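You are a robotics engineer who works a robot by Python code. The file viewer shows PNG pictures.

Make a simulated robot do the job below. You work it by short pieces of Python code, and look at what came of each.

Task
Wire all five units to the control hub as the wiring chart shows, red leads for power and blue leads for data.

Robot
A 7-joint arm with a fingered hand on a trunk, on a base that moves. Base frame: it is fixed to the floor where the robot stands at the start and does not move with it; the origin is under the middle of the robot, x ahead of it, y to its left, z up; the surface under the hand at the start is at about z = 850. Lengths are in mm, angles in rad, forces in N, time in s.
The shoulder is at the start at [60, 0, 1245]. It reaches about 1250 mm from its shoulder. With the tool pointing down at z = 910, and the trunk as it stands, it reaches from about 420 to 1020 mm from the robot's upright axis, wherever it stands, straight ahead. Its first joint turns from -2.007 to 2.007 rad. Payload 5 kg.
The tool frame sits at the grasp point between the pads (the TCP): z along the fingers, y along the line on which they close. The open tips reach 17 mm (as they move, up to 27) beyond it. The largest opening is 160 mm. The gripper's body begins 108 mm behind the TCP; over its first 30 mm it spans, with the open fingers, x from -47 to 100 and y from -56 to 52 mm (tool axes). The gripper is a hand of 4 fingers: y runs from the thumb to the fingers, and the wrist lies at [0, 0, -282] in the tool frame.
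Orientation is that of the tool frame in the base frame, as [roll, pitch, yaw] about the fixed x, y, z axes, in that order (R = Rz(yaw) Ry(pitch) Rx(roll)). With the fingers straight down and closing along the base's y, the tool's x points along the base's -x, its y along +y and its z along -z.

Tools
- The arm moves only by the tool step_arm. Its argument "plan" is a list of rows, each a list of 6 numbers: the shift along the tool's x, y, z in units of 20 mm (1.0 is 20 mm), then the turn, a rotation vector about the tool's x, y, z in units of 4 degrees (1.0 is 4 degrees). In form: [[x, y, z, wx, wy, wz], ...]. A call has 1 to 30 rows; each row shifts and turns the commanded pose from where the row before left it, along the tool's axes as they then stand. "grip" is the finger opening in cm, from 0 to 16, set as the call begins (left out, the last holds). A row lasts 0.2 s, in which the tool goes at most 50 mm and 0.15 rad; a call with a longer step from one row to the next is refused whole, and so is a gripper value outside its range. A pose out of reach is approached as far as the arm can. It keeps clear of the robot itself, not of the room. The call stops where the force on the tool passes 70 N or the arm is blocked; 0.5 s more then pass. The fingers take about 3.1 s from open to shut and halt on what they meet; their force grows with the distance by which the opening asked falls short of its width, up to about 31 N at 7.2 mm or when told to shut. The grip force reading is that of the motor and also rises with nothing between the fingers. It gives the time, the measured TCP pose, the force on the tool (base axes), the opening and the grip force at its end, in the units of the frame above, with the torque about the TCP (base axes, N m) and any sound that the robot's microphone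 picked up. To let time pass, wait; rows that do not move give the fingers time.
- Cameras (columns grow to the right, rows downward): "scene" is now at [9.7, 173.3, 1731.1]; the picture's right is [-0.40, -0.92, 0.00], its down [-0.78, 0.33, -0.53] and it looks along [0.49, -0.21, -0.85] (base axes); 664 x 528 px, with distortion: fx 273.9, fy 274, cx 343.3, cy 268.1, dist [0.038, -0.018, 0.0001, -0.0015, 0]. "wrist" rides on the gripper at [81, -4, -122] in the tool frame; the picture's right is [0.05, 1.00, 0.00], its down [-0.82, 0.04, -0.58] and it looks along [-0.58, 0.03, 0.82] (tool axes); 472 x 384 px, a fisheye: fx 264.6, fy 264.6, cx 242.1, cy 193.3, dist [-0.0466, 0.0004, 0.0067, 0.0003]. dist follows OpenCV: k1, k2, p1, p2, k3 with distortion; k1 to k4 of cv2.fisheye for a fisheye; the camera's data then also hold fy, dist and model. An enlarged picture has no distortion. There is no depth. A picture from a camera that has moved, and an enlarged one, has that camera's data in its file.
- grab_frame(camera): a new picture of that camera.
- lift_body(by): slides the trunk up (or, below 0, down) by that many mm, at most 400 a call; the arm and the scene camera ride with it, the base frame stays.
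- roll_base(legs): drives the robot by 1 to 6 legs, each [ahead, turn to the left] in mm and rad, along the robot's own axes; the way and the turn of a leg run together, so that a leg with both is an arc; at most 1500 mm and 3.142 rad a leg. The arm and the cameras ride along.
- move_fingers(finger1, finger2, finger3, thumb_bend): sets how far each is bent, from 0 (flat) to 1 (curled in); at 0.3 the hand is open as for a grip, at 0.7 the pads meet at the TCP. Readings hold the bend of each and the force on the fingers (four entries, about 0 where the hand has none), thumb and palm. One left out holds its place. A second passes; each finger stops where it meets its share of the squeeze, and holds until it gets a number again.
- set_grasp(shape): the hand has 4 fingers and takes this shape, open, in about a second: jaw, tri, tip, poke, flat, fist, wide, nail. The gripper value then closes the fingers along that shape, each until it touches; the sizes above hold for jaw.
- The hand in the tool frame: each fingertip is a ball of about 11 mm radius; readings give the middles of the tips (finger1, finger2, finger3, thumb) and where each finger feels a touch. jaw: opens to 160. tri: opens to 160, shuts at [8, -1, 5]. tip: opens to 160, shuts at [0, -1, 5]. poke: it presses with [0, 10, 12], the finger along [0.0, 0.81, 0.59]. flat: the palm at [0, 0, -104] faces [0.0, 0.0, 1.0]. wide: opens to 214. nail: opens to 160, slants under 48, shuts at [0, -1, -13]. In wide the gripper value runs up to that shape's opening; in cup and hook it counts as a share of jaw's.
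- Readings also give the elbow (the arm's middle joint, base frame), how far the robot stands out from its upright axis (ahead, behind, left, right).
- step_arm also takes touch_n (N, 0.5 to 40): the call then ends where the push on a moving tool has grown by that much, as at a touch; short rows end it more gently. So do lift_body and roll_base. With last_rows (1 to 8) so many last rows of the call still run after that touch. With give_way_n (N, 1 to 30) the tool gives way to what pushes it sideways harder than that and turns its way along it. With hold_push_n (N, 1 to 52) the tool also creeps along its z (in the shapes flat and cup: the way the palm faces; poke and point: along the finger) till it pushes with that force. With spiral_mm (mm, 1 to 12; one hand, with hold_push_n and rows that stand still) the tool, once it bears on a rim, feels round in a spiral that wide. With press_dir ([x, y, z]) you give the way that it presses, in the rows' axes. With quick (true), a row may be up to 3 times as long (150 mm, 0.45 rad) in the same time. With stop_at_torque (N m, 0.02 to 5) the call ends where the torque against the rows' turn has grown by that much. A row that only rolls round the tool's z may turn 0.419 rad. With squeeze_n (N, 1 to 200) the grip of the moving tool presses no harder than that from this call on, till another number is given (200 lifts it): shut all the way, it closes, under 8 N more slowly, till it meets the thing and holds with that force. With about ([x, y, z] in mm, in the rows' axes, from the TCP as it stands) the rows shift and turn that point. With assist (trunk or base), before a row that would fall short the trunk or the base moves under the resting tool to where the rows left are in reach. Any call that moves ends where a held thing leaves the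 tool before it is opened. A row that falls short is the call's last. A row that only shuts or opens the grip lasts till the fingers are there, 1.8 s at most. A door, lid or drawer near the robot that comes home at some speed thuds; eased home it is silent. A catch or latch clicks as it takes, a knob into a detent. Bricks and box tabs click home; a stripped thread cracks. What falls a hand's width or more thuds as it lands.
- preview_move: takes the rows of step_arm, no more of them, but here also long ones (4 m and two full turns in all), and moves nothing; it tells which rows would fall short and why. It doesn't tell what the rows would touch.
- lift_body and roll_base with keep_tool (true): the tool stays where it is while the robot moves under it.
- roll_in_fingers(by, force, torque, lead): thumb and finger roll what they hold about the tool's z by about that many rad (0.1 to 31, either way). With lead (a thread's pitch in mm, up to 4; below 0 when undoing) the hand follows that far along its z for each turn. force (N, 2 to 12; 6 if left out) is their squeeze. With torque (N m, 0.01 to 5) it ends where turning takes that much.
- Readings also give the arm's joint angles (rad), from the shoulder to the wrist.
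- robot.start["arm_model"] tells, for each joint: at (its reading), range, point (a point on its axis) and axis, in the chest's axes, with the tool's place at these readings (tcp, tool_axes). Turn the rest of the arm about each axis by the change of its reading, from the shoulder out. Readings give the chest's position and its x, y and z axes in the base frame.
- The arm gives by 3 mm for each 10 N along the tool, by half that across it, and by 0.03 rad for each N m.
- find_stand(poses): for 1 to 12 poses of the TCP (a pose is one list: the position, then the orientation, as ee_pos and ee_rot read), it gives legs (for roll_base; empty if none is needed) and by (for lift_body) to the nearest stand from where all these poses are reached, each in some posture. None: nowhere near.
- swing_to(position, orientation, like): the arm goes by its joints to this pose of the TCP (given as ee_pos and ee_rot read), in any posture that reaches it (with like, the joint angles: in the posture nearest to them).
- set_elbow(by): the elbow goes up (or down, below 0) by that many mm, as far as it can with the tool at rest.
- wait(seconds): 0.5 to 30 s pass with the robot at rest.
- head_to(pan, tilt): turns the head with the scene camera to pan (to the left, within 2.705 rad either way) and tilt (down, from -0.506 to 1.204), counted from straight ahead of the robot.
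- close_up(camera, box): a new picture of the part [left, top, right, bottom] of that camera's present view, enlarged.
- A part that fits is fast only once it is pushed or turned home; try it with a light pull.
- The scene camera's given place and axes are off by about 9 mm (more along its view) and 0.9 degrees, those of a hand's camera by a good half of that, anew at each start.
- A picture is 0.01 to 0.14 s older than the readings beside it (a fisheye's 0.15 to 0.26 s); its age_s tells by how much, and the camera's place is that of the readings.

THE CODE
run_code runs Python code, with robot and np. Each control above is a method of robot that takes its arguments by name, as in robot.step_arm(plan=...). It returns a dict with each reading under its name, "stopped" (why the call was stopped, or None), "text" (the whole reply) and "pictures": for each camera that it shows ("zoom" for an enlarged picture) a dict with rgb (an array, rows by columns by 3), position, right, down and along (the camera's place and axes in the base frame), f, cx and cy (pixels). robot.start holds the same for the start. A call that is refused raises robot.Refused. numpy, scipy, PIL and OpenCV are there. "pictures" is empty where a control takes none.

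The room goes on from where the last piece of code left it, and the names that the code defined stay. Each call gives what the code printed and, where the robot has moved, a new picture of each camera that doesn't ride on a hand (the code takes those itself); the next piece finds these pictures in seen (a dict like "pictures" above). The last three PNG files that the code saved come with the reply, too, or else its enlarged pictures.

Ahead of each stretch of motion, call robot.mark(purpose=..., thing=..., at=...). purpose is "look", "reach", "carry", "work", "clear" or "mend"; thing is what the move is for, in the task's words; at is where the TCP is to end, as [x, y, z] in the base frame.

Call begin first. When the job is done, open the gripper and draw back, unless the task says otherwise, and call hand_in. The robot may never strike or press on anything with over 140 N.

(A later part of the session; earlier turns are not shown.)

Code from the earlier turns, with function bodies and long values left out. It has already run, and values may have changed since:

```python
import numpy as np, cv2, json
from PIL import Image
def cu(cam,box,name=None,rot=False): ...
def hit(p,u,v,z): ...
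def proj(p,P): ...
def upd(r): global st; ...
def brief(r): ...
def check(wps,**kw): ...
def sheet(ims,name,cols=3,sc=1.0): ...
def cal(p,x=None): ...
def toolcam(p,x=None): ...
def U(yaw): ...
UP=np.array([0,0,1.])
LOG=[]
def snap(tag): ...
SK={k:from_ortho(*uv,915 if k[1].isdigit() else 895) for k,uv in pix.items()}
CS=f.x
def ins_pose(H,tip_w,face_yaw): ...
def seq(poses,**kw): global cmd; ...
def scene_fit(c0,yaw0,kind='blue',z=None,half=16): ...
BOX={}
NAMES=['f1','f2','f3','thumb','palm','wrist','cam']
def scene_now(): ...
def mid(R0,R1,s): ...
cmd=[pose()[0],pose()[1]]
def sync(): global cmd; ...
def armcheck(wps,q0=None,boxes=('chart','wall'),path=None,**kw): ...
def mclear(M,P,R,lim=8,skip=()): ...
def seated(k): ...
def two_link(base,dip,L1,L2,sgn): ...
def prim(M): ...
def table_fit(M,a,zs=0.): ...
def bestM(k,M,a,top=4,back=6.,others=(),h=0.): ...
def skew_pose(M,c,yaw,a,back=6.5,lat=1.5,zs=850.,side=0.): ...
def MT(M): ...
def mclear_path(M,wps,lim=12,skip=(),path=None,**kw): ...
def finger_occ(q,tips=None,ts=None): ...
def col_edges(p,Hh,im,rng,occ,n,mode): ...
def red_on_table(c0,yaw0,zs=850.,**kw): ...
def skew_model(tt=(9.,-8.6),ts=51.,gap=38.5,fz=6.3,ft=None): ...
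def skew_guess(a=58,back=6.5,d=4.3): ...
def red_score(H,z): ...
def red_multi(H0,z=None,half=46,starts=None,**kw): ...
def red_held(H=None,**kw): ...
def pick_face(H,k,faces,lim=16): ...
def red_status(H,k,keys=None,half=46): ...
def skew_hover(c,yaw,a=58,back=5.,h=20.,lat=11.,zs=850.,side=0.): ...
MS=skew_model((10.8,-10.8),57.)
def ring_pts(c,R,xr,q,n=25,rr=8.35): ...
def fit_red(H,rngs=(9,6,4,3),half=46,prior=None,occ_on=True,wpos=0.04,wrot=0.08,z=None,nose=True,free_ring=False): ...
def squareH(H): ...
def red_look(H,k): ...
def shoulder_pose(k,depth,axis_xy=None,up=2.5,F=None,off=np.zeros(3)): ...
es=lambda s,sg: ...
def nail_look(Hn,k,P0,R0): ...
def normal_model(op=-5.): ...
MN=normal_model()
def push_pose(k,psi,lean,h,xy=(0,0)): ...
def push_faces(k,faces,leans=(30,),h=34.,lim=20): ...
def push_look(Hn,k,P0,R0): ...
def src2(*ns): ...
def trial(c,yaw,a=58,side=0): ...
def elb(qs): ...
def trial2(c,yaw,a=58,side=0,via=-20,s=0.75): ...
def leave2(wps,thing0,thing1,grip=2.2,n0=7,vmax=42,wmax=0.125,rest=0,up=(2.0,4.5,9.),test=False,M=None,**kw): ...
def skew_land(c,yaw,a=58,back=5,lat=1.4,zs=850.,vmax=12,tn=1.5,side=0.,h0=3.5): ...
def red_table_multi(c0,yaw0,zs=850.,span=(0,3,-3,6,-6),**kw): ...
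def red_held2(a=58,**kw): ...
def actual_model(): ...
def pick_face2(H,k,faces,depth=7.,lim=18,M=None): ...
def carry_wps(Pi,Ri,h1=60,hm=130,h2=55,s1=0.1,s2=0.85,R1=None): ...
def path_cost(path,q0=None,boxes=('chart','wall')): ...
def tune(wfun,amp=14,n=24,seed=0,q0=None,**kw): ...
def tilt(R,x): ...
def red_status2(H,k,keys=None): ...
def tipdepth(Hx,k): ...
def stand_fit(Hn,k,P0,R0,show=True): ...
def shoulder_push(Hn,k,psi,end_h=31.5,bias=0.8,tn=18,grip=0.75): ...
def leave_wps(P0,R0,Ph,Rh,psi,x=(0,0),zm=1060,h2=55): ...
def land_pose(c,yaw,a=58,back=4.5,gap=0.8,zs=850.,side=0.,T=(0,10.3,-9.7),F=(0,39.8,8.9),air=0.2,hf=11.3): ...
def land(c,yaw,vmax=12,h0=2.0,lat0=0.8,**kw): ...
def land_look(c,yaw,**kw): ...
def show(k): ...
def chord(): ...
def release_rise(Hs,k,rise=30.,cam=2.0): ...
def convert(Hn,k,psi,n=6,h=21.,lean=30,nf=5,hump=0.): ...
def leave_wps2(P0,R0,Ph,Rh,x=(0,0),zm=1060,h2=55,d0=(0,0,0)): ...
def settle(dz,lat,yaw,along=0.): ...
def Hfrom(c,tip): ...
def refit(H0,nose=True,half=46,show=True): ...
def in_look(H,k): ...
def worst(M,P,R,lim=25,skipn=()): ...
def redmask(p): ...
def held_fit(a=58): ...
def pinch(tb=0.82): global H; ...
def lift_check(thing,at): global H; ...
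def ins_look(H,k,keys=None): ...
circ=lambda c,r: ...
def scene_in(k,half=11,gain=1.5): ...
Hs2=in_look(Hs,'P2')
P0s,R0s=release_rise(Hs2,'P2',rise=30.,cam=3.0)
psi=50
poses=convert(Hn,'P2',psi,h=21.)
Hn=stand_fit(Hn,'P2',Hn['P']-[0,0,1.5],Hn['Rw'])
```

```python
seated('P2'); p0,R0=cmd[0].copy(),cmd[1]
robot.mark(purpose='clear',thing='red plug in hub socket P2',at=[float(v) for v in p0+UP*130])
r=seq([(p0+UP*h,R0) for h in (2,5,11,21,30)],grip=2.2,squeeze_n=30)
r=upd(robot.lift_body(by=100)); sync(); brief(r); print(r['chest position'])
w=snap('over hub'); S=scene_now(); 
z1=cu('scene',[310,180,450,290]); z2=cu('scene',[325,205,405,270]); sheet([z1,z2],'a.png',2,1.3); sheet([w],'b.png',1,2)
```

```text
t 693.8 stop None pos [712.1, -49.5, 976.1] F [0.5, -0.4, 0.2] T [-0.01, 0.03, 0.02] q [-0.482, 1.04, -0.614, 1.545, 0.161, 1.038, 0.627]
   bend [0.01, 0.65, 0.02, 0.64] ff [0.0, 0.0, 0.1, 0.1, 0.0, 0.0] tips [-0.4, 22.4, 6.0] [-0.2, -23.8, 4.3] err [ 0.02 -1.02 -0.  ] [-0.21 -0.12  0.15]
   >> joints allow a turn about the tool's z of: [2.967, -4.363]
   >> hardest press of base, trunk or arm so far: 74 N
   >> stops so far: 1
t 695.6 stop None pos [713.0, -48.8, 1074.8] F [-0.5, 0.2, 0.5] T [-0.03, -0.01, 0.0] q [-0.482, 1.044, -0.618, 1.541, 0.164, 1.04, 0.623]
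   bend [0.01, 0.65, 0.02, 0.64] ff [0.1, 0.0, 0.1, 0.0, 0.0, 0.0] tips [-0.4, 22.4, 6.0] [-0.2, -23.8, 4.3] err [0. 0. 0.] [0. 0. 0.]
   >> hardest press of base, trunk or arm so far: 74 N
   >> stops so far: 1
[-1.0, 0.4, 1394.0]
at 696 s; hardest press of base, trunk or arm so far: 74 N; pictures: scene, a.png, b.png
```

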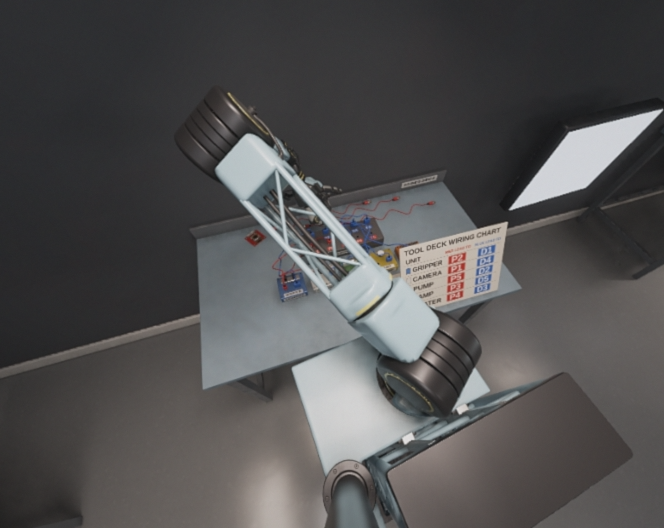

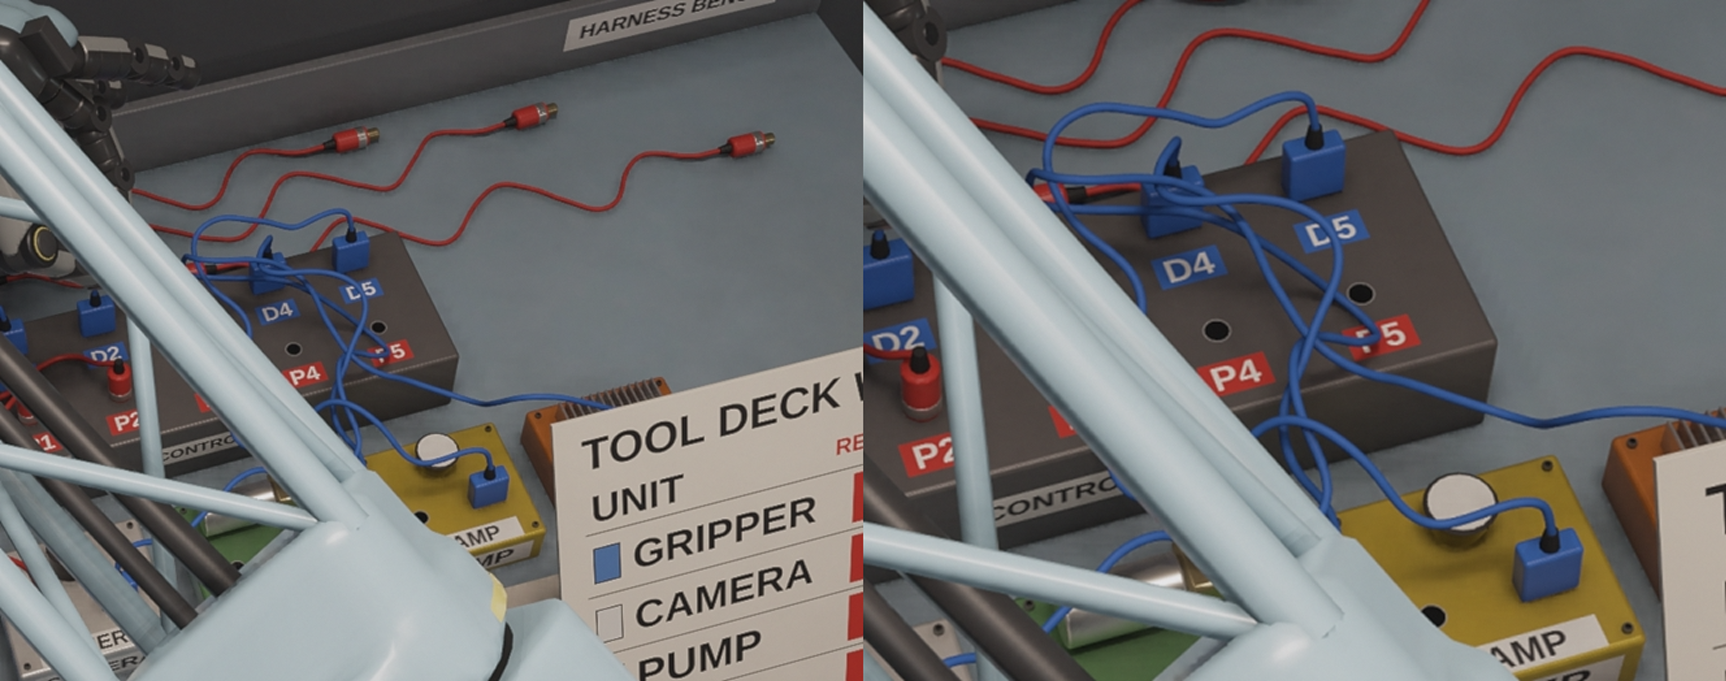

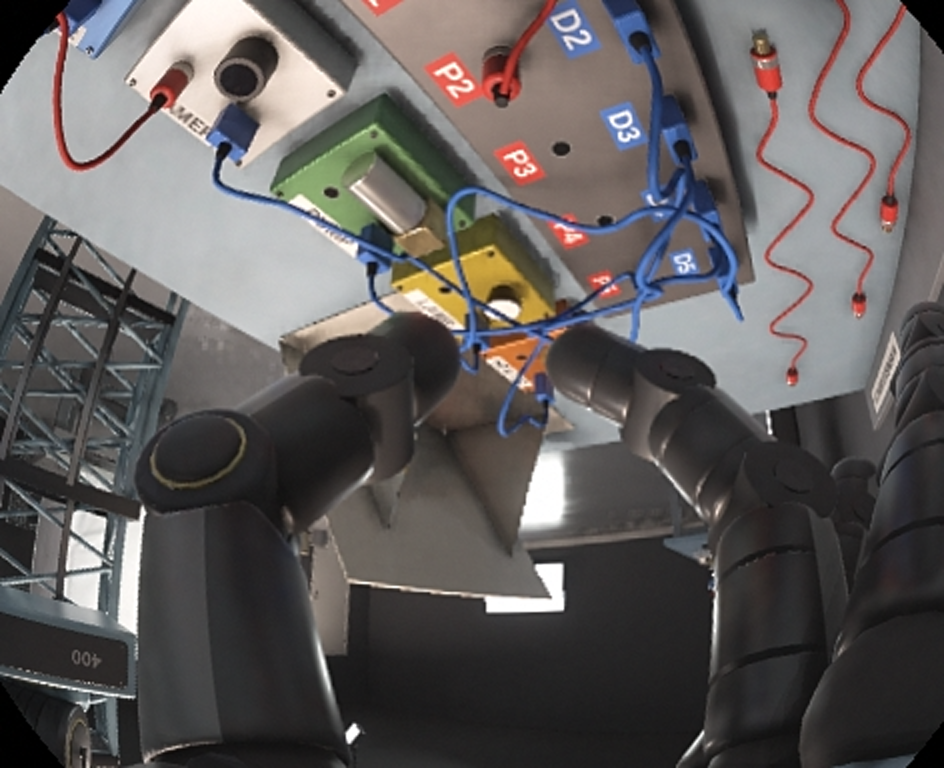

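```python
from scipy.ndimage import distance_transform_edt as edt
for i,L in list(enumerate(LOG))[-34:]: print(i,L['tag'],L['pose'][0].round(),end=' | ')
def bluemask(p):
    im=np.asarray(p['rgb']).astype(float); return (im[...,2]-im[...,0]>0.35*im[...,2]+4)&(im[...,2]>1.25*im[...,1])&(im[...,2]>35)
def armmask(p):
    im=np.asarray(p['rgb']).astype(float); return (im.mean(2)>120)&(im[...,2]>im[...,0]+8)&(im[...,2]<1.2*im[...,1])
def handmask(p,tips=None):
    im=np.asarray(p['rgb']).astype(float); m=np.zeros(im.shape[:2],np.uint8); return m>0
def carve(views,xr=(500,830),yr=(-410,-20),zr=(888,1030),vox=2.5,tol=2.6):
    X=np.stack(np.meshgrid(np.arange(*xr,vox),np.arange(*yr,vox),np.arange(*zr,vox),indexing='ij'),-1).reshape(-1,3); cnt=np.zeros(len(X)); bad=np.zeros(len(X))
    for p,unk in views:
        D=edt(~bluemask(p)); uv=proj(p,X); rg=np.linalg.norm(X-np.array(p['position']),axis=1); h,w_=D.shape; front=(X-np.array(p['position']))@np.array(p['along'])>20
        ins=front&(uv[:,0]>=0)&(uv[:,0]<w_-1)&(uv[:,1]>=0)&(uv[:,1]<h-1); u=np.clip(np.nan_to_num(uv[:,0]),0,w_-1).round().astype(int); v=np.clip(np.nan_to_num(uv[:,1]),0,h-1).round().astype(int)
        ok=ins&(D[v,u]*rg/p['f']<tol); cnt+=ok; bad+=ins&~ok&~unk[v,u]
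    return X,cnt,bad
ids=[i for i,L in enumerate(LOG)][-34:]
sheet([LOG[i]['w'] for i in ids[::2]][:18],'a.png',6,0.7)
```

```text
221 ins P1 [710.  36. 943.] | 222 x [710.  36. 943.] | 223 in P1 [707.  35. 926.] | 224 in P1 [708.  34. 923.] | 225 x [708.  38. 954.] | 226 x [708.  38. 954.] | 227 x [719.  16. 971.] | 228 pushed P1 [720.  17. 950.] | 229 x [922. 478. 888.] | 230 landed [919. 474. 857.] | 231 closed [921. 473. 857.] | 232 lifted [919. 470. 865.] | 233 ins P2 [691. -58. 943.] | 234 x [691. -58. 943.] | 235 in P2 [694. -58. 926.] | 236 x [694. -58. 926.] | 237 x [694. -58. 997.] | 238 x [723. -74. 938.] | 239 x [722. -71. 909.] | 240 x [772. 390. 878.] | 241 x [778. 396. 849.] | 242 x [778. 396. 907.] | 243 x [748. 424. 883.] | 244 x [748. 424. 883.] | 245 landed [754. 418. 854.] | 246 closed [756. 419. 857.] | 247 lifted [755. 416. 867.] | 248 ins P2 [692. -35. 944.] | 249 in P2 [693. -36. 929.] | 250 in P2 [692. -37. 926.] | 251 x [691. -33. 956.] | 252 x [712. -52. 972.] | 253 pushed P2 [713. -48. 950.] | 254 over hub [ 713.  -49. 1075.] |
at 696 s; hardest press of base, trunk or arm so far: 74 N; pictures: a.png
```

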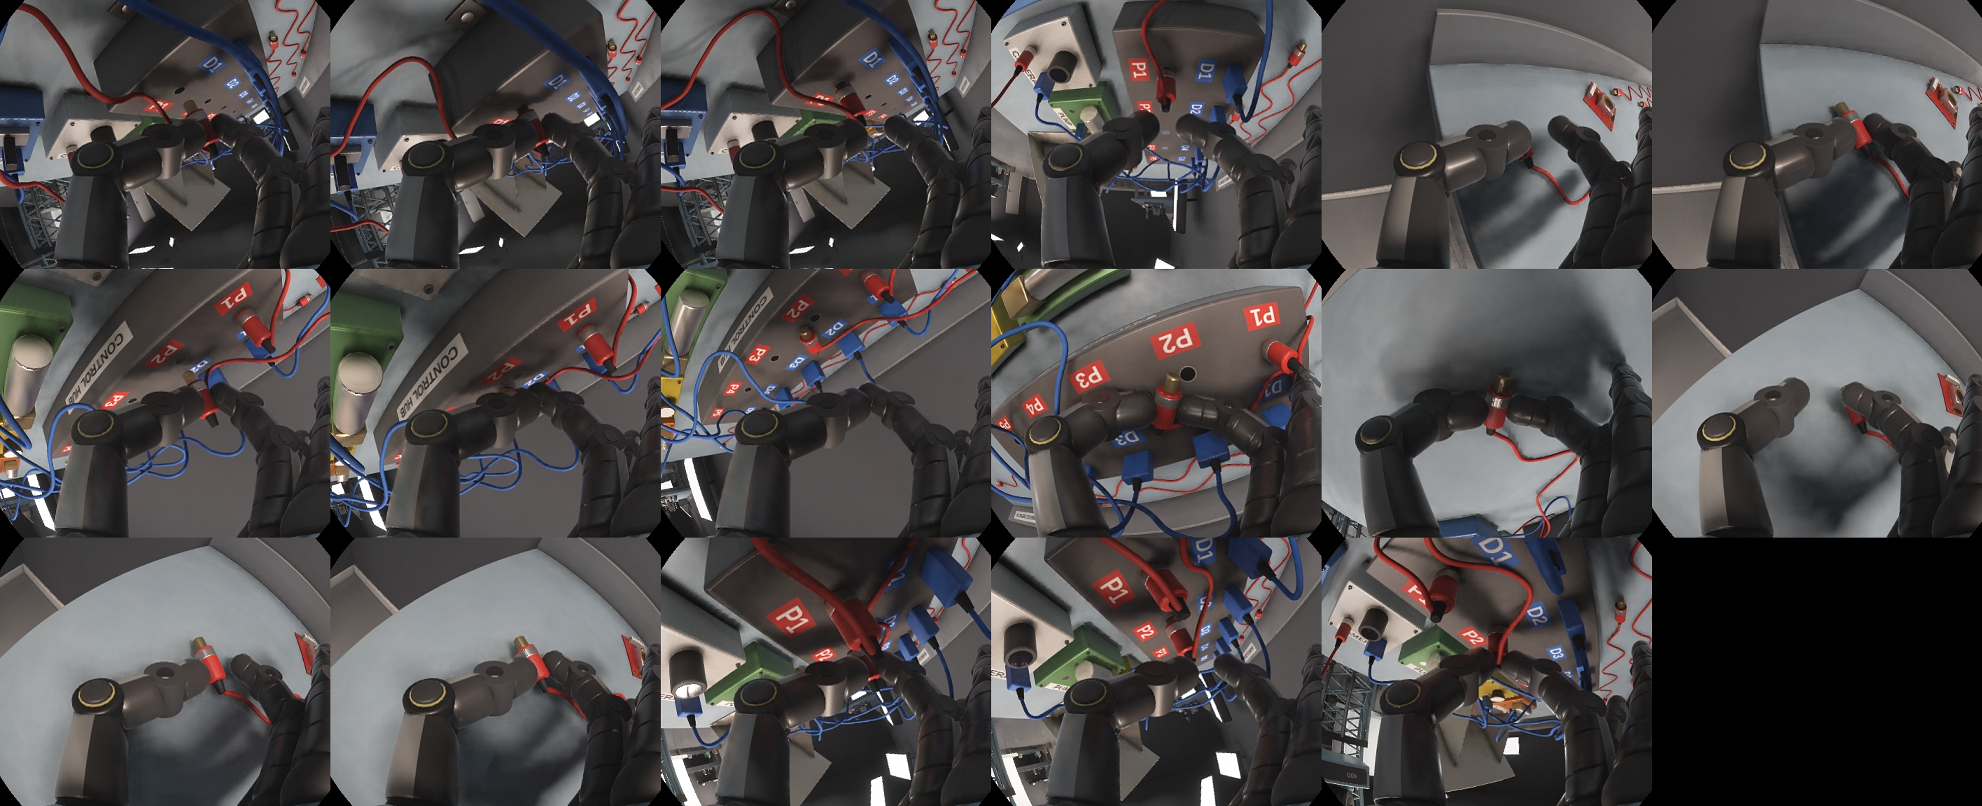

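```python
def handmask(p,tips):
    q=toolcam(p); h,w_=np.asarray(p['rgb']).shape[:2]; m=np.zeros((h,w_),np.uint8); T,F=np.array(tips[3]),np.array(tips[1])
    curl=T[2]<-4
    M=skew_model(tuple(T[1:]),ts=(75. if T[1]<-5 else 54.) if curl else 30.,ft=tuple(F[1:]))
    for k,c,r_ in zip(M['ks'],M['pt'],M['rad']):
        if k>3: continue
        d=np.linalg.norm(c-np.array(q['position'])); uv=proj(q,c)[0]; cv2.circle(m,(int(uv[0]),int(uv[1])),int((r_+7)*q['f']/d),1,-1)
    if (h,w_)==(384,472):
        yy,xx=np.mgrid[:h,:w_]; m[np.hypot(xx-242,yy-193)>262]=1
    return m>0
views=[(cal(LOG[i]['w']),handmask(LOG[i]['w'],LOG[i]['tips'])) for i in (227,233,237,238,248,251,253,254)]
def scene_unk(z):
    m=cv2.morphologyEx(armmask(z).astype(np.uint8),cv2.MORPH_CLOSE,np.ones((25,25),np.uint8)); return cv2.dilate(m,np.ones((9,9),np.uint8))>0
def polymask(z,polys):
    m=np.zeros(np.asarray(z['rgb']).shape[:2],np.uint8)
    for P_ in polys: cv2.fillPoly(m,[np.array(P_,np.int32)],1)
    return m>0
u1=polymask(z1,[[(0,40),(290,365),(465,500),(465,524),(0,524)],[(425,325),(664,265),(664,524),(425,524)]])
views.append((cal(z1,CS),u1))
X,cnt,bad=carve(views,vox=2.5,tol=3.2)
keep=(cnt>=3)&(bad<=np.where(cnt>=5,1,0)); CB=X[keep]; print(len(CB))
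def plot_cables(CB,name='a.png',extra=None,xr=(480,840),yr=(-440,0),sc=2.6):
    im=np.full((int((xr[1]-xr[0])*sc),int((yr[1]-yr[0])*sc),3),255,np.uint8); f=lambda p:(int((yr[1]-p[1])*sc),int((xr[1]-p[0])*sc))
    for n,(c,h,Rb) in BOX.items():
        if n in ('wall','table'): continue
        cs=[c+Rb@(np.array([sx,sy,0])*h) for sx,sy in ((1,1),(1,-1),(-1,-1),(-1,1))]; cv2.polylines(im,[np.array([f(p) for p in cs],np.int32)],True,(150,150,150),1)
    for p in CB[np.argsort(CB[:,2])]:
        col=cv2.applyColorMap(np.uint8([[np.clip((p[2]-890)/110*255,0,255)]]),cv2.COLORMAP_JET)[0,0][::-1]; cv2.circle(im,f(p),3,[int(v) for v in col],-1)
    for k in ('P3','P4','P5','Up','Lp','Hp'): cv2.circle(im,f(SK[k]),14,(255,0,0),2); cv2.putText(im,k,f(SK[k]+[0,-8,0]),0,0.6,(200,0,0),2)
    for i,zz in enumerate(range(890,1001,10)):
        col=cv2.applyColorMap(np.uint8([[np.clip((zz-890)/110*255,0,255)]]),cv2.COLORMAP_JET)[0,0][::-1]; cv2.rectangle(im,(5,5+i*20),(25,23+i*20),[int(v) for v in col],-1); cv2.putText(im,str(zz),(30,20+i*20),0,0.5,(0,0,0),1)
    if extra: extra(im,f)
    Image.fromarray(im).save(name)
plot_cables(CB)
```

```text
41924
at 696 s; hardest press of base, trunk or arm so far: 74 N; pictures: a.png
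```

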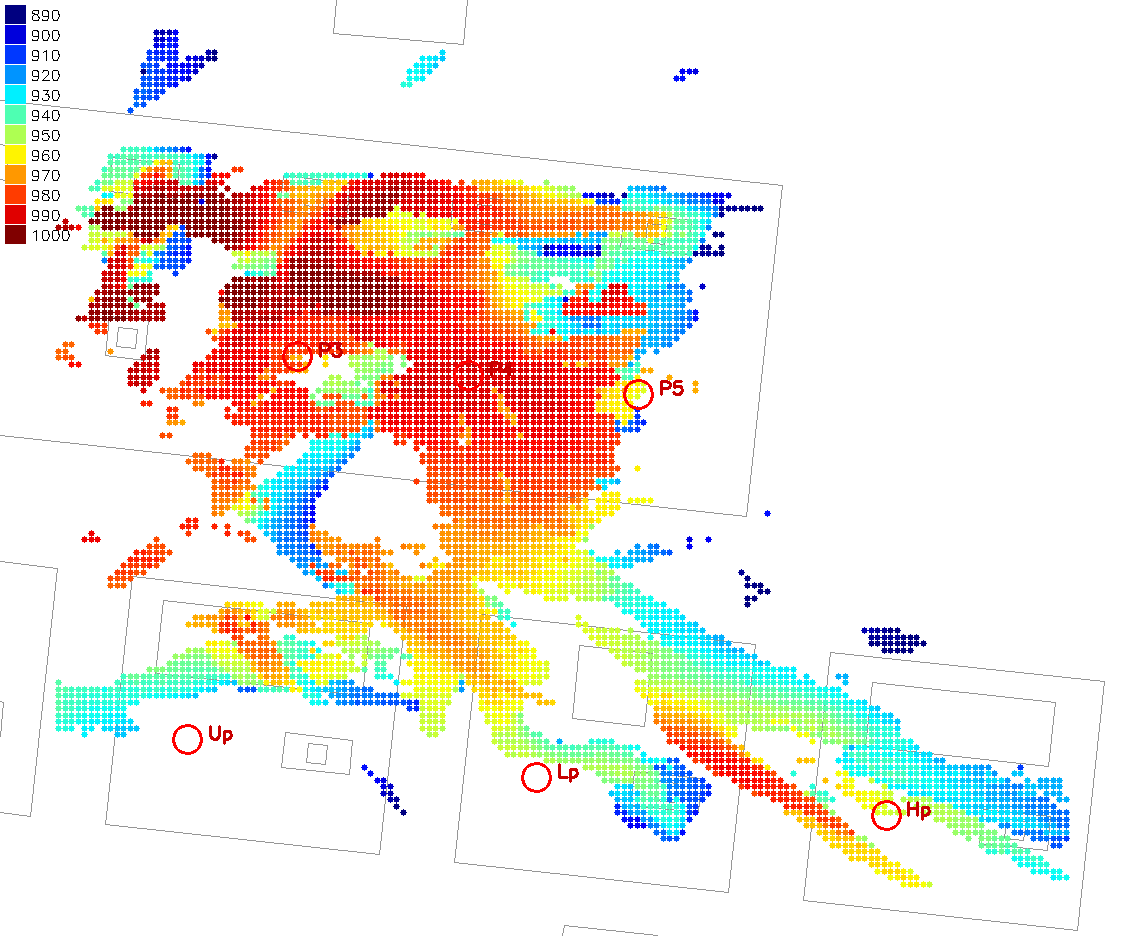

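```python
Z2=cal(z2,CS); cv=lambda pts:(np.array(pts,float)-[863,0])/1.3
TR=dict(B5a=cv([(1313,130),(1305,98),(1270,100),(1220,122),(1150,110),(1090,108),(1055,130),(1047,170),(1075,225),(1125,265),(1142,305)]),
 B5b=cv([(1255,432),(1300,420),(1350,450),(1420,520),(1470,518),(1530,502),(1550,525)]),
 B4=cv([(1175,165),(1175,140),(1160,170),(1190,200),(1270,250),(1340,300),(1375,335),(1330,340),(1300,360),(1295,420),(1325,480),(1325,510)]),
 B2=cv([(1030,175),(1100,178),(1200,198),(1290,200),(1335,235),(1335,290),(1300,350),(1285,430),(1310,490)]),
 B3=cv([(1055,208),(1150,212),(1230,212),(1255,250),(1290,320),(1350,370),(1450,395),(1540,423),(1620,412),(1720,420)]))
WV=[(p,unk,edt(~bluemask(p))) for p,unk in views[:-1]]
def evid(X,WV,sig=2.5):
    s=np.zeros(len(X))
    for p,unk,D in WV:
        uv=proj(p,X); rg=np.linalg.norm(X-np.array(p['position']),axis=1); h,w_=D.shape
        ins=(uv[:,0]>=0)&(uv[:,0]<w_-1)&(uv[:,1]>=0)&(uv[:,1]<h-1); u=np.clip(uv[:,0],0,w_-1).round().astype(int); v=np.clip(uv[:,1],0,h-1).round().astype(int)
        e=np.exp(-(D[v,u]*rg/p['f']/sig)**2); s+=np.where(ins,np.where(unk[v,u],np.maximum(e,0.55),e),0.55)
    return s
def depth_trace(Z,pl,WV,step=6,zr=(880,1030),lam=0.03):
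    d=np.r_[0,np.cumsum(np.linalg.norm(np.diff(pl,axis=0),axis=1))]; ss=np.arange(0,d[-1],step); uv=np.c_[np.interp(ss,d,pl[:,0]),np.interp(ss,d,pl[:,1])]; zs=np.arange(*zr,1.)
    A=np.array([hit(Z,*p,zs[0]) for p in uv]); B=np.array([hit(Z,*p,zs[-1]) for p in uv]); XX=A[:,None]+(B-A)[:,None]*((zs-zs[0])/(zs[-1]-zs[0]))[None,:,None]
    E=evid(XX.reshape(-1,3),WV).reshape(len(uv),-1); pen=lam*(zs[:,None]-zs[None])**2; acc=E[0].copy(); bk=[]
    for i in range(1,len(uv)): M=acc[None]-pen; bk.append(M.argmax(1)); acc=M.max(1)+E[i]
    k=[int(acc.argmax())]
    for b in bk[::-1]: k.append(int(b[k[-1]]))
    k=k[::-1]; return XX[np.arange(len(uv)),k],E[np.arange(len(uv)),k]
CAB={}
for n,pl in TR.items():
    CAB[n],e=depth_trace(Z2,pl,WV); print(n,'evidence %.1f of %d'%(e.mean(),len(WV)),CAB[n][::6].round().astype(int).tolist())
plot_cables(np.vstack(list(CAB.values())))
ims=[]
for p,unk,D in (WV[2],WV[7],WV[6]):
    im=cv2.resize(np.asarray(p['rgb']).astype(np.uint8),None,fx=1.5,fy=1.5)
    for (n,C),col in zip(CAB.items(),((255,255,0),(255,255,0),(0,255,0),(255,0,255),(0,255,255))): cv2.polylines(im,[np.round(proj(p,C)*1.5).astype(np.int32)],False,col,1)
    ims.append(im)
sheet(ims,'b.png',3)
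```

```text
B5a evidence 5.9 of 8 [[740, -245, 962], [754, -241, 970], [755, -220, 971], [755, -200, 975], [762, -181, 981], [766, -162, 987], [767, -143, 986], [759, -130, 976], [743, -130, 966], [728, -137, 956], [711, -145, 951]]
B5b evidence 5.8 of 8 [[611, -156, 955], [603, -172, 964], [589, -183, 959], [570, -189, 959], [558, -198, 947], [550, -214, 940], [548, -234, 937], [538, -247, 942]]
B4 evidence 6.1 of 8 [[736, -178, 975], [738, -175, 978], [718, -174, 978], [704, -186, 970], [688, -196, 967], [671, -206, 964], [653, -214, 962], [634, -220, 959], [634, -201, 965], [625, -182, 966], [605, -171, 965], [587, -170, 960], [570, -167, 953]]
B2 evidence 6.6 of 8 [[741, -115, 994], [728, -130, 999], [724, -149, 991], [719, -168, 981], [706, -182, 984], [696, -199, 986], [683, -212, 986], [666, -217, 982], [648, -209, 976], [640, -195, 967], [626, -181, 962], [613, -171, 953], [599, -171, 940]]
B3 evidence 6.6 of 8 [[725, -119, 988], [721, -138, 982], [718, -158, 974], [711, -176, 973], [702, -191, 969], [680, -191, 968], [657, -190, 967], [638, -194, 965], [623, -204, 957], [618, -223, 945], [612, -242, 934], [602, -258, 928], [581, -266, 941], [559, -271, 965], [545, -282, 980], [537, -298, 979], [530, -316, 976]]
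at 696 s; hardest press of base, trunk or arm so far: 74 N; pictures: a.png
```

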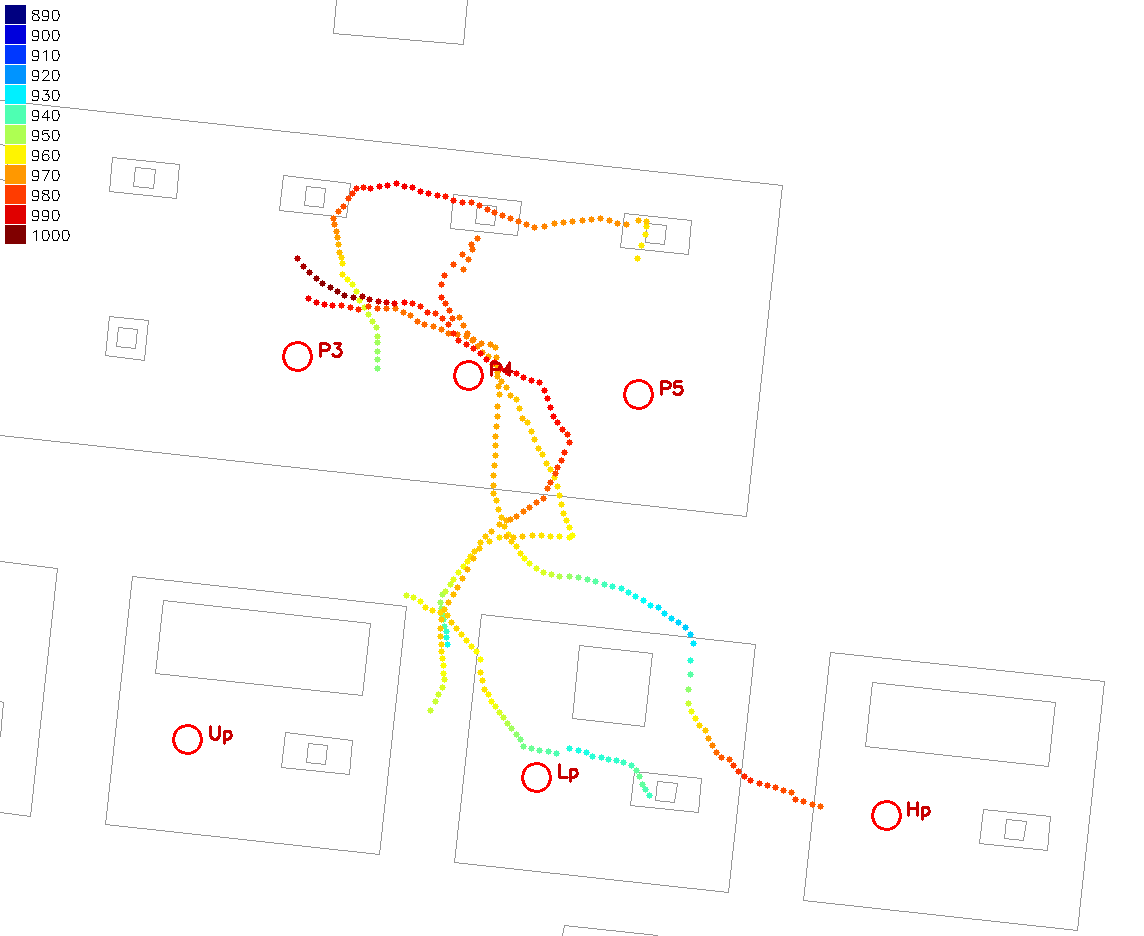

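```python
Hty=Hfrom([-1.0,20.8,7.8],[12.4,9.9,25.5]); MTy=skew_model((9.,-7.8),ft=(40.5,9.))
CABX=np.vstack([CAB[k] for k in ('B5a','B5b','B4','B2')]+[CAB['B3'][:72]])
def lin(pts,n=12): pts=np.array(pts,float); return np.vstack([a+(b-a)*np.linspace(0,1,n)[:,None] for a,b in zip(pts[:-1],pts[1:])])
CABX=np.vstack([CABX,lin([(711,-145,951),(680,-140,935),(655,-118,925),(630,-125,935),(611,-156,955)]),lin([(570,-167,953),(575,-120,945),(578,-70,942),(565,-20,935),(565,12,935)]),lin([(599,-171,940),(570,-150,945),(550,-122,935)])])
def cab_hits(M,P,R):
    pts=M['pt']@R.T+P; d=np.linalg.norm(pts[:,None]-CABX[None],axis=2)-M['rad'][:,None]-2; out={}
    for k in np.unique(M['ks']):
        m=d[M['ks']==k].min()
        if m<3: out[NAMES[k]]=round(float(m))
    return out
def rank(k,others,faces,own):
    B0=dict(BOX)
    for j in others: seated(j)
    for f in faces:
        Pi_,Ri_=ins_pose(Hty,SK[k]-5*UP,f); Pp_,Rp_=push_pose(k,f,30,33.)
        a=worst(MTy,Pi_,Ri_,skipn=('f2/'+own,'thumb/'+own)); b=worst(MN,Pp_,Rp_,skipn=('f2/'+own,'thumb/'+own))
        if a[0]>1 or b[0]>4: print('  %4d skew %5.1f %-16s %-40s push %5.1f %-16s %s'%(f,a[0],a[1],cab_hits(MTy,Pi_,Ri_),b[0],b[1],cab_hits(MN,Pp_,Rp_)))
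    BOX.clear(); BOX.update(B0)
print('Hp'); rank('Hp',[],range(-120,130,10),'unitH')
print('Lp'); rank('Lp',['Hp','P4'],range(-120,150,10),'unitL')
print('Up'); rank('Up',['Hp','P4','P3','P5','Lp'],range(-120,240,10),'unitU')
```

```text
Hp
   -90 skew  -4.4 thumb/fins       {}                                       push   6.8 thumb/fins       {}
   -80 skew  -4.5 thumb/fins       {}                                       push   7.1 thumb/fins       {}
   -70 skew  -4.4 thumb/fins       {}                                       push   7.6 thumb/fins       {}
   -60 skew  -4.4 thumb/fins       {}                                       push   8.4 thumb/fins       {}
   -50 skew  -3.2 thumb/fins       {}                                       push   9.5 thumb/fins       {}
   -40 skew  -0.5 thumb/fins       {'thumb': 3}                             push   7.3 f2/bootHd        {}
   -30 skew   2.8 thumb/fins       {'thumb': -8}                            push   4.9 f2/bootHd        {}
   -20 skew   6.0 thumb/fins       {'thumb': -10}                           push   4.6 f2/bootHd        {}
   -10 skew  -3.9 thumb/plugLd     {'palm': 1}                              push   5.4 f2/bootHd        {}
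     0 skew -14.6 thumb/bootLd     {'thumb': -8, 'palm': 0}                 push   8.3 f2/plugHd        {}
    10 skew -12.2 thumb/bootLd     {'thumb': -12, 'cam': 0}                 push  10.1 f2/plugHd        {}
    20 skew   0.7 thumb/plugLd     {'thumb': 0, 'palm': -5, 'cam': -11}     push  12.3 f2/plugHd        {}
    30 skew   4.0 f2/fins          {'palm': 2, 'cam': 2}                    push  11.8 f2/fins          {}
    40 skew   2.7 f2/fins          {'cam': -6}                              push  10.5 f2/fins          {}
    50 skew   1.8 f2/fins          {'cam': 3}                               push   9.6 f2/fins          {}
    60 skew  -9.7 thumb/gussetL    {}                                       push   8.8 f2/fins          {}
    70 skew -17.6 thumb/gussetL    {}                                       push   8.2 f2/fins          {}
    80 skew -36.6 wrist/chart      {}                                       push   5.3 thumb/gussetL    {}
Lp
  -100 skew  -5.1 thumb/bulb       {'thumb': -4}                            push   7.6 thumb/bulb       {'thumb': -6}
   -90 skew  -2.5 thumb/bulb       {'thumb': 1, 'palm': 0}                  push   8.9 thumb/bulb       {'thumb': -3}
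   -80 skew   0.7 thumb/bulb       {'f2': 0, 'thumb': -4, 'palm': -11}      push   7.0 f1/gussetL       {'thumb': 0}
   -70 skew   3.9 thumb/bulb       {'f2': -2, 'thumb': -11, 'palm': -18}    push  -2.7 f1/gussetL       {'thumb': 0}
   -60 skew   7.0 thumb/bulb       {'f2': -4, 'thumb': -8, 'palm': -12}     push -14.3 f1/gussetL       {'thumb': -1}
   -10 skew  -8.2 thumb/motor      {'f1': -1, 'f2': -8, 'thumb': -5, 'cam': -13} push   5.4 f2/bootLd        {'f2': -10, 'thumb': -11, 'cam': -2}
     0 skew -14.6 thumb/bootUd     {'f1': -5, 'f2': -6, 'thumb': -11, 'cam': 2} push   6.5 f1/fins          {'f2': -10, 'thumb': -10, 'cam': -8}
    10 skew -12.2 thumb/bootUd     {'f1': -7, 'f2': -4, 'thumb': -7}        push  10.1 f2/plugLd        {'f2': -7, 'thumb': -4}
    20 skew   0.7 thumb/plugUd     {'f1': -9, 'f2': -3, 'palm': -3}         push  11.7 f2/bulb          {'f2': -6}
    30 skew   2.2 f2/bulb          {'f1': -12, 'f2': -8}                    push   5.2 f1/hub           {'f2': -4}
    40 skew   1.1 f2/bulb          {'f1': -13, 'f2': -12, 'cam': -3}        push  -0.4 f1/hub           {'f1': -6, 'f2': -3}
    50 skew   1.3 f2/bulb          {'f1': -12, 'f2': -10, 'cam': -6}        push  -0.4 f1/hub           {'f1': -10, 'f2': -1}
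    60 skew   2.7 f2/bulb          {'f1': -11, 'f2': -7}                    push  -0.4 f1/hub           {'f1': -12, 'f2': 1}
    70 skew   3.0 f2/bulb          {'f1': -11, 'f2': -4}                    push  -0.4 f1/hub           {'f1': -6}
    80 skew   2.8 f2/bulb          {'f1': -10, 'f2': -1}                    push  -0.4 f1/hub           {'f1': 3, 'f2': -5, 'f3': 2}
    90 skew   6.7 f2/bulb          {'f1': -8, 'f2': 2}                      push  -0.4 f1/hub           {'f1': -2, 'f2': -11, 'f3': -10}
   100 skew   7.0 palm/chart       {'f1': -3}                               push  -0.4 f1/hub           {'f1': -8, 'f2': -9, 'f3': -10}
   110 skew   1.0 palm/chart       {'f1': -3}                               push   5.2 f1/hub           {'f1': -11, 'f2': -11, 'f3': 0}
   120 skew -16.2 wrist/chart      {'f1': -5}                               push  11.3 f1/motor         {'f1': 2, 'f2': -11}
Up
   -10 skew  -3.9 thumb/plugCd     {'f1': -6, 'f2': -11}                    push   5.4 f2/bootUd        {'f1': -6, 'f2': -2, 'thumb': -13}
     0 skew -14.6 thumb/bootCd     {'f1': -9, 'f2': -11, 'thumb': -5}       push   8.3 f2/plugUd        {'f1': -11, 'f2': -8, 'thumb': -10}
    10 skew -12.2 thumb/bootCd     {'f1': -1, 'f2': -9, 'thumb': -6}        push   7.6 f2/motor         {'f1': -5, 'f2': -10, 'f3': -10, 'thumb': -6}
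    20 skew  -0.8 f2/motor         {'f2': -8}                               push   5.1 f2/motor         {'f1': 2, 'f2': -9, 'f3': -10, 'thumb': -3}
   120 skew   1.1 f2/motor         {'f2': -5}                               push   2.4 f2/motor         {'f2': -5}
   130 skew   2.9 f2/motor         {'f2': -1}                               push   4.2 f2/motor         {'f2': -8}
   140 skew   5.4 f2/motor         {}                                       push   4.1 f1/lens          {'f2': -10}
   150 skew   3.9 thumb/plugUd     {}                                       push   0.5 f1/bootCp        {'f2': -6}
   170 skew -38.5 wrist/chart      {}                                       push   9.9 thumb/plugUd     {}
   180 skew -53.8 wrist/chart      {}                                       push   8.7 thumb/motor      {}
   190 skew -37.7 wrist/chart      {}                                       push   6.5 thumb/motor      {}
   200 skew -10.2 thumb/plugUd     {'thumb': -5}                            push   4.8 thumb/motor      {}
at 696 s; hardest press of base, trunk or arm so far: 74 N; pictures: none, as the robot has not moved
```

```python
print('P4'); rank('P4',['Hp'],range(-120,240,15),'hub')
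print('P3'); rank('P3',['Hp','P4','Lp'],range(-120,240,15),'hub')
print('P5'); rank('P5',['Hp','P4','P3','Lp'],range(-120,240,15),'hub')
Image.open('b.png').save('c.png')
```

```text
e             {'f1': -7, 'f2': -7, 'thumb': -2}
   -90 skew -13.7 thumb/bootD4     {'f2': -11}                              push  19.4 thumb/bootD4     {'f2': -10, 'thumb': 0}
   -75 skew -12.5 thumb/plugD4     {'f2': -7}                               push  16.8 thumb/bootD4     {'f2': -10, 'thumb': -6}
   -60 skew  -0.8 thumb/plugD4     {'f2': -4}                               push  17.1 thumb/bootD4     {'f2': -10, 'thumb': -15}
   -45 skew -11.2 thumb/plugD3     {'f2': 0}                                push  21.1 thumb/bootD4     {'f2': -5, 'thumb': -11}
   -30 skew  -8.2 thumb/bootD3     {'f2': 3, 'thumb': 0}                    push  25.0 None             {'f2': 0, 'thumb': -8}
   -15 skew  11.9 thumb/plugD3     {'f1': -1, 'f2': 1, 'thumb': -3}         push  25.0 None             {'f2': 3, 'thumb': -14}
     0 skew  14.8 palm/bootD2      {'f1': -2, 'f2': 0, 'thumb': -7}         push  16.5 f1/bootD5        {'thumb': -12}
    15 skew  16.1 thumb/bootP2     {'f1': -8, 'f2': -5, 'thumb': -11}       push  11.2 f1/bootD5        {'thumb': -4}
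    30 skew   8.1 cam/bootD2       {'f1': -12, 'f2': -9, 'thumb': -12}      push  23.8 f1/bootD5        {}
    45 skew  17.6 cam/bootP2       {'f1': -10, 'f2': -11, 'thumb': -6}      push  17.2 f2/bootD4        {'f2': 0}
    60 skew  21.2 cam/bootP2       {'f1': -9, 'f2': -9, 'thumb': -10}       push  14.0 f2/bootD4        {'f2': -9}
    75 skew  18.3 f1/bootD3        {'f1': -9, 'f2': -10, 'thumb': -12}      push  14.7 f2/bootD4        {'f1': 2, 'f2': -9}
    90 skew  15.1 f1/bootD3        {'f1': -4, 'f2': -3, 'thumb': -11}       push  18.9 f1/bootD3        {'f2': -3}
   105 skew  20.2 f1/bootD3        {'f2': 2, 'thumb': -12}                  push  10.5 f1/bootD3        {'f1': 1, 'f2': -6, 'thumb': 0}
   120 skew  25.0 None             {'f2': 0, 'thumb': -8}                   push  10.4 f1/plugD2        {'f2': -12, 'thumb': -8}
   150 skew   3.3 wrist/chart      {'f2': 1}                                push  -1.3 f1/bootP2        {'f2': -2, 'thumb': -8}
   165 skew  25.0 None             {}                                       push   0.3 f1/plugP2        {'f2': -1, 'thumb': -13}
   180 skew  25.0 None             {}                                       push  14.2 f3/bootP2        {'f2': 2, 'thumb': -14}
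   195 skew  23.3 thumb/plugD5     {'f2': 3}                                push  25.0 None             {'thumb': -5}
   210 skew   3.2 thumb/plugD5     {'f1': 2, 'f2': -3}                      push  20.3 f1/motor         {'thumb': 0}
   225 skew -12.8 thumb/bootD5     {'f1': -1, 'f2': -8, 'thumb': -4}        push  20.3 f1/motor         {'f1': -5, 'thumb': 0}
P3
  -120 skew  -5.9 thumb/plugD4     {'f1': 2, 'thumb': 0, 'palm': -6}        push  20.3 f1/motor         {'f1': -9, 'thumb': -13}
  -105 skew  -7.8 thumb/plugD3     {'f1': -4, 'cam': 2}                     push  16.1 f1/bootUd        {'f1': -10, 'thumb': -6}
   -90 skew -13.7 thumb/bootD3     {'f1': -9}                               push  19.4 thumb/bootD3     {'f1': -8, 'thumb': -7}
   -75 skew -12.5 thumb/plugD3     {'f1': -13, 'f2': -5}                    push  16.8 thumb/bootD3     {'f1': -6, 'thumb': -5}
   -60 skew  -0.8 thumb/plugD3     {'f1': -8, 'f2': -9}                     push  17.1 thumb/bootD3     {'f1': -10, 'thumb': -2}
   -45 skew -11.2 thumb/plugD2     {'f1': -6, 'f2': -10}                    push  19.7 f2/bootP4        {'f1': -12, 'f2': 1, 'thumb': 2}
   -30 skew  -8.2 thumb/bootD2     {'f1': -10, 'f2': -10}                   push  17.4 f2/bootP4        {'f2': -2, 'f3': 2}
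   -15 skew  -2.0 thumb/plugP2     {'f1': -11, 'f2': -6}                    push  18.0 f2/bootP4        {'f2': -8, 'f3': -7}
    15 skew  -9.8 thumb/plugP2     {'f1': -1, 'f2': -6}                     push   8.9 f1/plugD5        {'f1': 2, 'f2': -9}
    30 skew   5.2 thumb/plugP2     {'f2': -2}                               push  19.7 thumb/bootP2     {'f2': -10, 'f3': -6}
    45 skew  17.6 cam/bootP1       {}                                       push  17.2 f2/bootD3        {'f2': -10}
    60 skew  21.2 cam/bootP1       {}                                       push  14.0 f2/bootD3        {'f2': -4}
    75 skew  18.3 f1/bootD2        {}                                       push  14.7 f2/bootD3        {}
    90 skew  15.1 f1/bootD2        {}                                       push  18.9 f1/bootD2        {}
   105 skew  18.3 thumb/motor      {'thumb': -9}                            push  10.5 f1/bootD2        {}
   120 skew  21.8 f1/bootP2        {'thumb': -13}                           push  10.4 f1/plugD1        {}
   135 skew  23.8 f1/bootP2        {'thumb': -8}                            push  -2.3 f1/plugD1        {}
   150 skew  10.8 wrist/chart      {'thumb': -15}                           push  -1.3 f1/bootP1        {'thumb': 1}
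   180 skew -13.9 thumb/bootP4     {'thumb': -11, 'cam': -1}                push  14.2 f3/bootP1        {'thumb': -2}
   195 skew  -9.8 thumb/plugP4     {'thumb': -6}                            push  19.4 thumb/bootP4     {'thumb': -3}
   210 skew   3.2 thumb/plugD4     {'thumb': -3, 'palm': -2}                push  19.7 thumb/bootP4     {'thumb': -4}
   225 skew -12.8 thumb/bootD4     {'thumb': -13}                           push  21.7 f1/motor         {'thumb': -11}
P5
  -120 skew   7.0 thumb/plugD5     {}                                       push  16.0 f1/bootLp        {'f1': 0, 'f3': 1}
  -105 skew  -7.8 thumb/plugD5     {}                                       push  16.8 f1/bootLd        {'f1': 3}
   -90 skew -13.7 thumb/bootD5     {}                                       push  19.4 thumb/bootD5     {}
   -75 skew -12.5 thumb/plugD5     {}                                       push  16.8 thumb/bootD5     {}
   -60 skew  -0.8 thumb/plugD5     {}                                       push  17.1 thumb/bootD5     {'thumb': 3}
   -45 skew -11.2 thumb/plugD4     {}                                       push  21.1 thumb/bootD5     {}
   -30 skew  -8.2 thumb/bootD4     {'thumb': -6}                            push  25.0 None             {}
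   -15 skew  -2.0 thumb/plugP4     {'thumb': -3, 'palm': -9}                push  25.0 None             {}
     0 skew -13.9 thumb/bootP4     {'thumb': -13, 'palm': -17}              push  22.7 thumb/bootP4     {'thumb': 0}
    15 skew  -9.8 thumb/plugP4     {'thumb': 1, 'palm': -15}                push  19.4 thumb/bootP4     {'thumb': -12}
    30 skew   5.2 thumb/plugP4     {'palm': -16, 'cam': -2}                 push  19.7 thumb/bootP4     {'thumb': -8}
    45 skew  17.6 cam/bootP3       {'f1': 1, 'palm': -1}                    push  17.2 f2/bootD5        {'thumb': -5}
    60 skew  21.2 cam/bootP3       {'f1': -3, 'f2': 1, 'thumb': -15}        push  14.0 f2/bootD5        {'f2': 2, 'thumb': -9}
    75 skew  18.3 f1/bootD4        {'f1': -8, 'f2': -3, 'thumb': -9}        push  14.7 f2/bootD5        {'f2': 2, 'thumb': -12}
    90 skew  15.1 f1/bootD4        {'f1': -10, 'f2': -10, 'thumb': -13}     push  18.9 f1/bootD4        {'f1': -5, 'thumb': -2}
   105 skew  20.2 f1/bootD4        {'f1': -11, 'f2': -12, 'thumb': -4}      push  10.5 f1/bootD4        {'f1': -5}
   120 skew -17.0 wrist/chart      {'f1': -9, 'f2': -11}                    push  10.4 f1/plugD3        {'f1': -12}
   150 skew   3.1 wrist/chart      {'f2': -8}                               push  -1.3 f1/bootP3        {'f2': -8, 'f3': -3}
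   165 skew  25.0 None             {'f2': -1}                               push   0.3 f1/plugP3        {'f2': -6, 'f3': -11}
   180 skew  25.0 None             {'f1': -1}                               push  14.2 f3/bootP3        {'f2': -7}
   195 skew  25.0 None             {'f1': 2}                                push  25.0 None             {'f1': -8, 'f2': -9}
   210 skew  25.0 None             {}                                       push  23.0 f1/motor         {'f1': -11, 'f2': -6}
   225 skew  20.5 thumb/plugD5     {}                                       push  25.0 None             {'f1': -3, 'f2': 2}
at 696 s; hardest press of base, trunk or arm so far: 74 N; pictures: none, as the robot has not moved
```

```python
RE={}
ims=[]
for n,c,y in (('R5r',(773,-637),-95),('R4r',(877,-490),-93),('R3r',(912,-338),-94)):
    r,zz=scene_fit(c,y,'red'); RE[n]=(np.array(r['c']),r['yaw']); ims.append(r['im'])
sheet(ims,'a.png',3,0.7)
LP=dict(air=-0.5,hf=10.6,back=6.5,gap=1.2)
cR,yR=RE['R5r']; Pl,Rl=land_pose(cR,yR,**LP); Ph=Pl+30*UP+12*U(yR+90); print(Pl,mclear(MT(MS),Pl,Rl,lim=60))
P0,R0=cmd
def wf(x): return [(P0*0.7+Ph*0.3+UP*(1085-(P0*0.7+Ph*0.3)[2]),tilt(mid(R0,Rl,0.3),x*0.7)),(P0*0.35+Ph*0.65+UP*(1040-(P0*0.35+Ph*0.65)[2]),tilt(mid(R0,Rl,0.68),x)),(Ph+UP*45+0.04*(P0-Ph)*[1,1,0],mid(R0,Rl,0.96)),(Ph,Rl)]
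wps,qs=tune(wf,amp=20,n=24); print(check(wps+[(Pl,Rl)])); qs=armcheck(wps+[(Pl,Rl)]); print(mclear_path(MN,wps,lim=50)); print([round(float(q[5]),1) for q in qs],[round(float(q[4]),1) for q in qs],[round(float(q[6]),1) for q in qs])
```

```text
red [ 773.53 -635.29  858.37] -97.2 0.27 85
red [ 876.08 -487.76  858.37] -91.5 0.25 84
red [ 913.63 -337.6   858.37] -95.4 0.22 85
[ 798.75 -643.27  855.1 ] {'thumb/backboard': 16.7, 'palm/backboard': -5.7, 'wrist/backboard': -2.5, 'cam/backboard': 59.3, 'thumb/wall': 38.7, 'palm/wall': 16.3, 'wrist/wall': -48.4, 'cam/wall': 55.0, 'f1/table': 57.3, 'f2/table': 1.5, 'f3/table': 6.5, 'thumb/table': 0.6, 'palm/table': 10.9, 'wrist/table': 56.2}
cost 12.62 x [17.4 -5.7] end q [ 0.22  1.93 -1.52  0.46  0.52  1.33  3.15] arm dist 65 plain cost 16.66
would fall short: row 22, 23, 24, 25 (row 22: the arm is stretched; short by 25.0 mm and 0.105 rad; no clear posture reaches the last pose from here; it does with the base 200.0 mm ahead and 0.0 to the left and the trunk moved by -150.0; with assist the robot looks for a place from which the rows are in reach)
arm axis distances {'wdrum/wall': (57, '21/26'), 'fore/wall': (59, '21/26'), 'elbow/chart': (32, '26/26'), 'upper/chart': (92, '26/26'), 'fore/chart': (89, '26/26')} end q [ 0.51  1.95 -1.54 -0.1   0.43  1.57  3.34] elbow [ 441. -264. 1207.]
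{'wrist/wall': (-60.4, '26/26'), 'palm/wall': (4.3, '26/26'), 'thumb/backboard': (5.1, '26/26'), 'palm/backboard': (-16.0, '26/26'), 'thumb/wall': (26.7, '26/26'), 'cam/wall': (43.0, '26/26'), 'wrist/backboard': (19.0, '26/26'), 'f2/table': (24.1, '26/26'), 'thumb/table': (15.6, '26/26'), 'f3/table': (36.1, '26/26'), 'palm/table': (40.9, '26/26')}
[1.0, 1.0, 1.0, 1.0, 1.0, 1.0, 1.0, 1.0, 1.0, 0.9, 0.9, 0.9, 0.9, 0.9, 0.8, 0.8, 0.9, 0.9, 1.0, 1.1, 1.3, 1.6, 1.6, 1.6, 1.6, 1.6] [0.2, 0.2, 0.2, 0.2, 0.3, 0.3, 0.3, 0.4, 0.4, 0.4, 0.5, 0.5, 0.5, 0.6, 0.6, 0.6, 0.6, 0.6, 0.6, 0.6, 0.5, 0.5, 0.4, 0.4, 0.4, 0.4] [0.7, 0.7, 0.8, 0.9, 0.9, 1.0, 1.1, 1.2, 1.2, 1.3, 1.4, 1.5, 1.6, 1.7, 1.8, 1.9, 2.1, 2.2, 2.4, 2.6, 2.8, 3.0, 3.1, 3.2, 3.3, 3.3]
at 696 s; hardest press of base, trunk or arm so far: 74 N; pictures: scene, a.png
```

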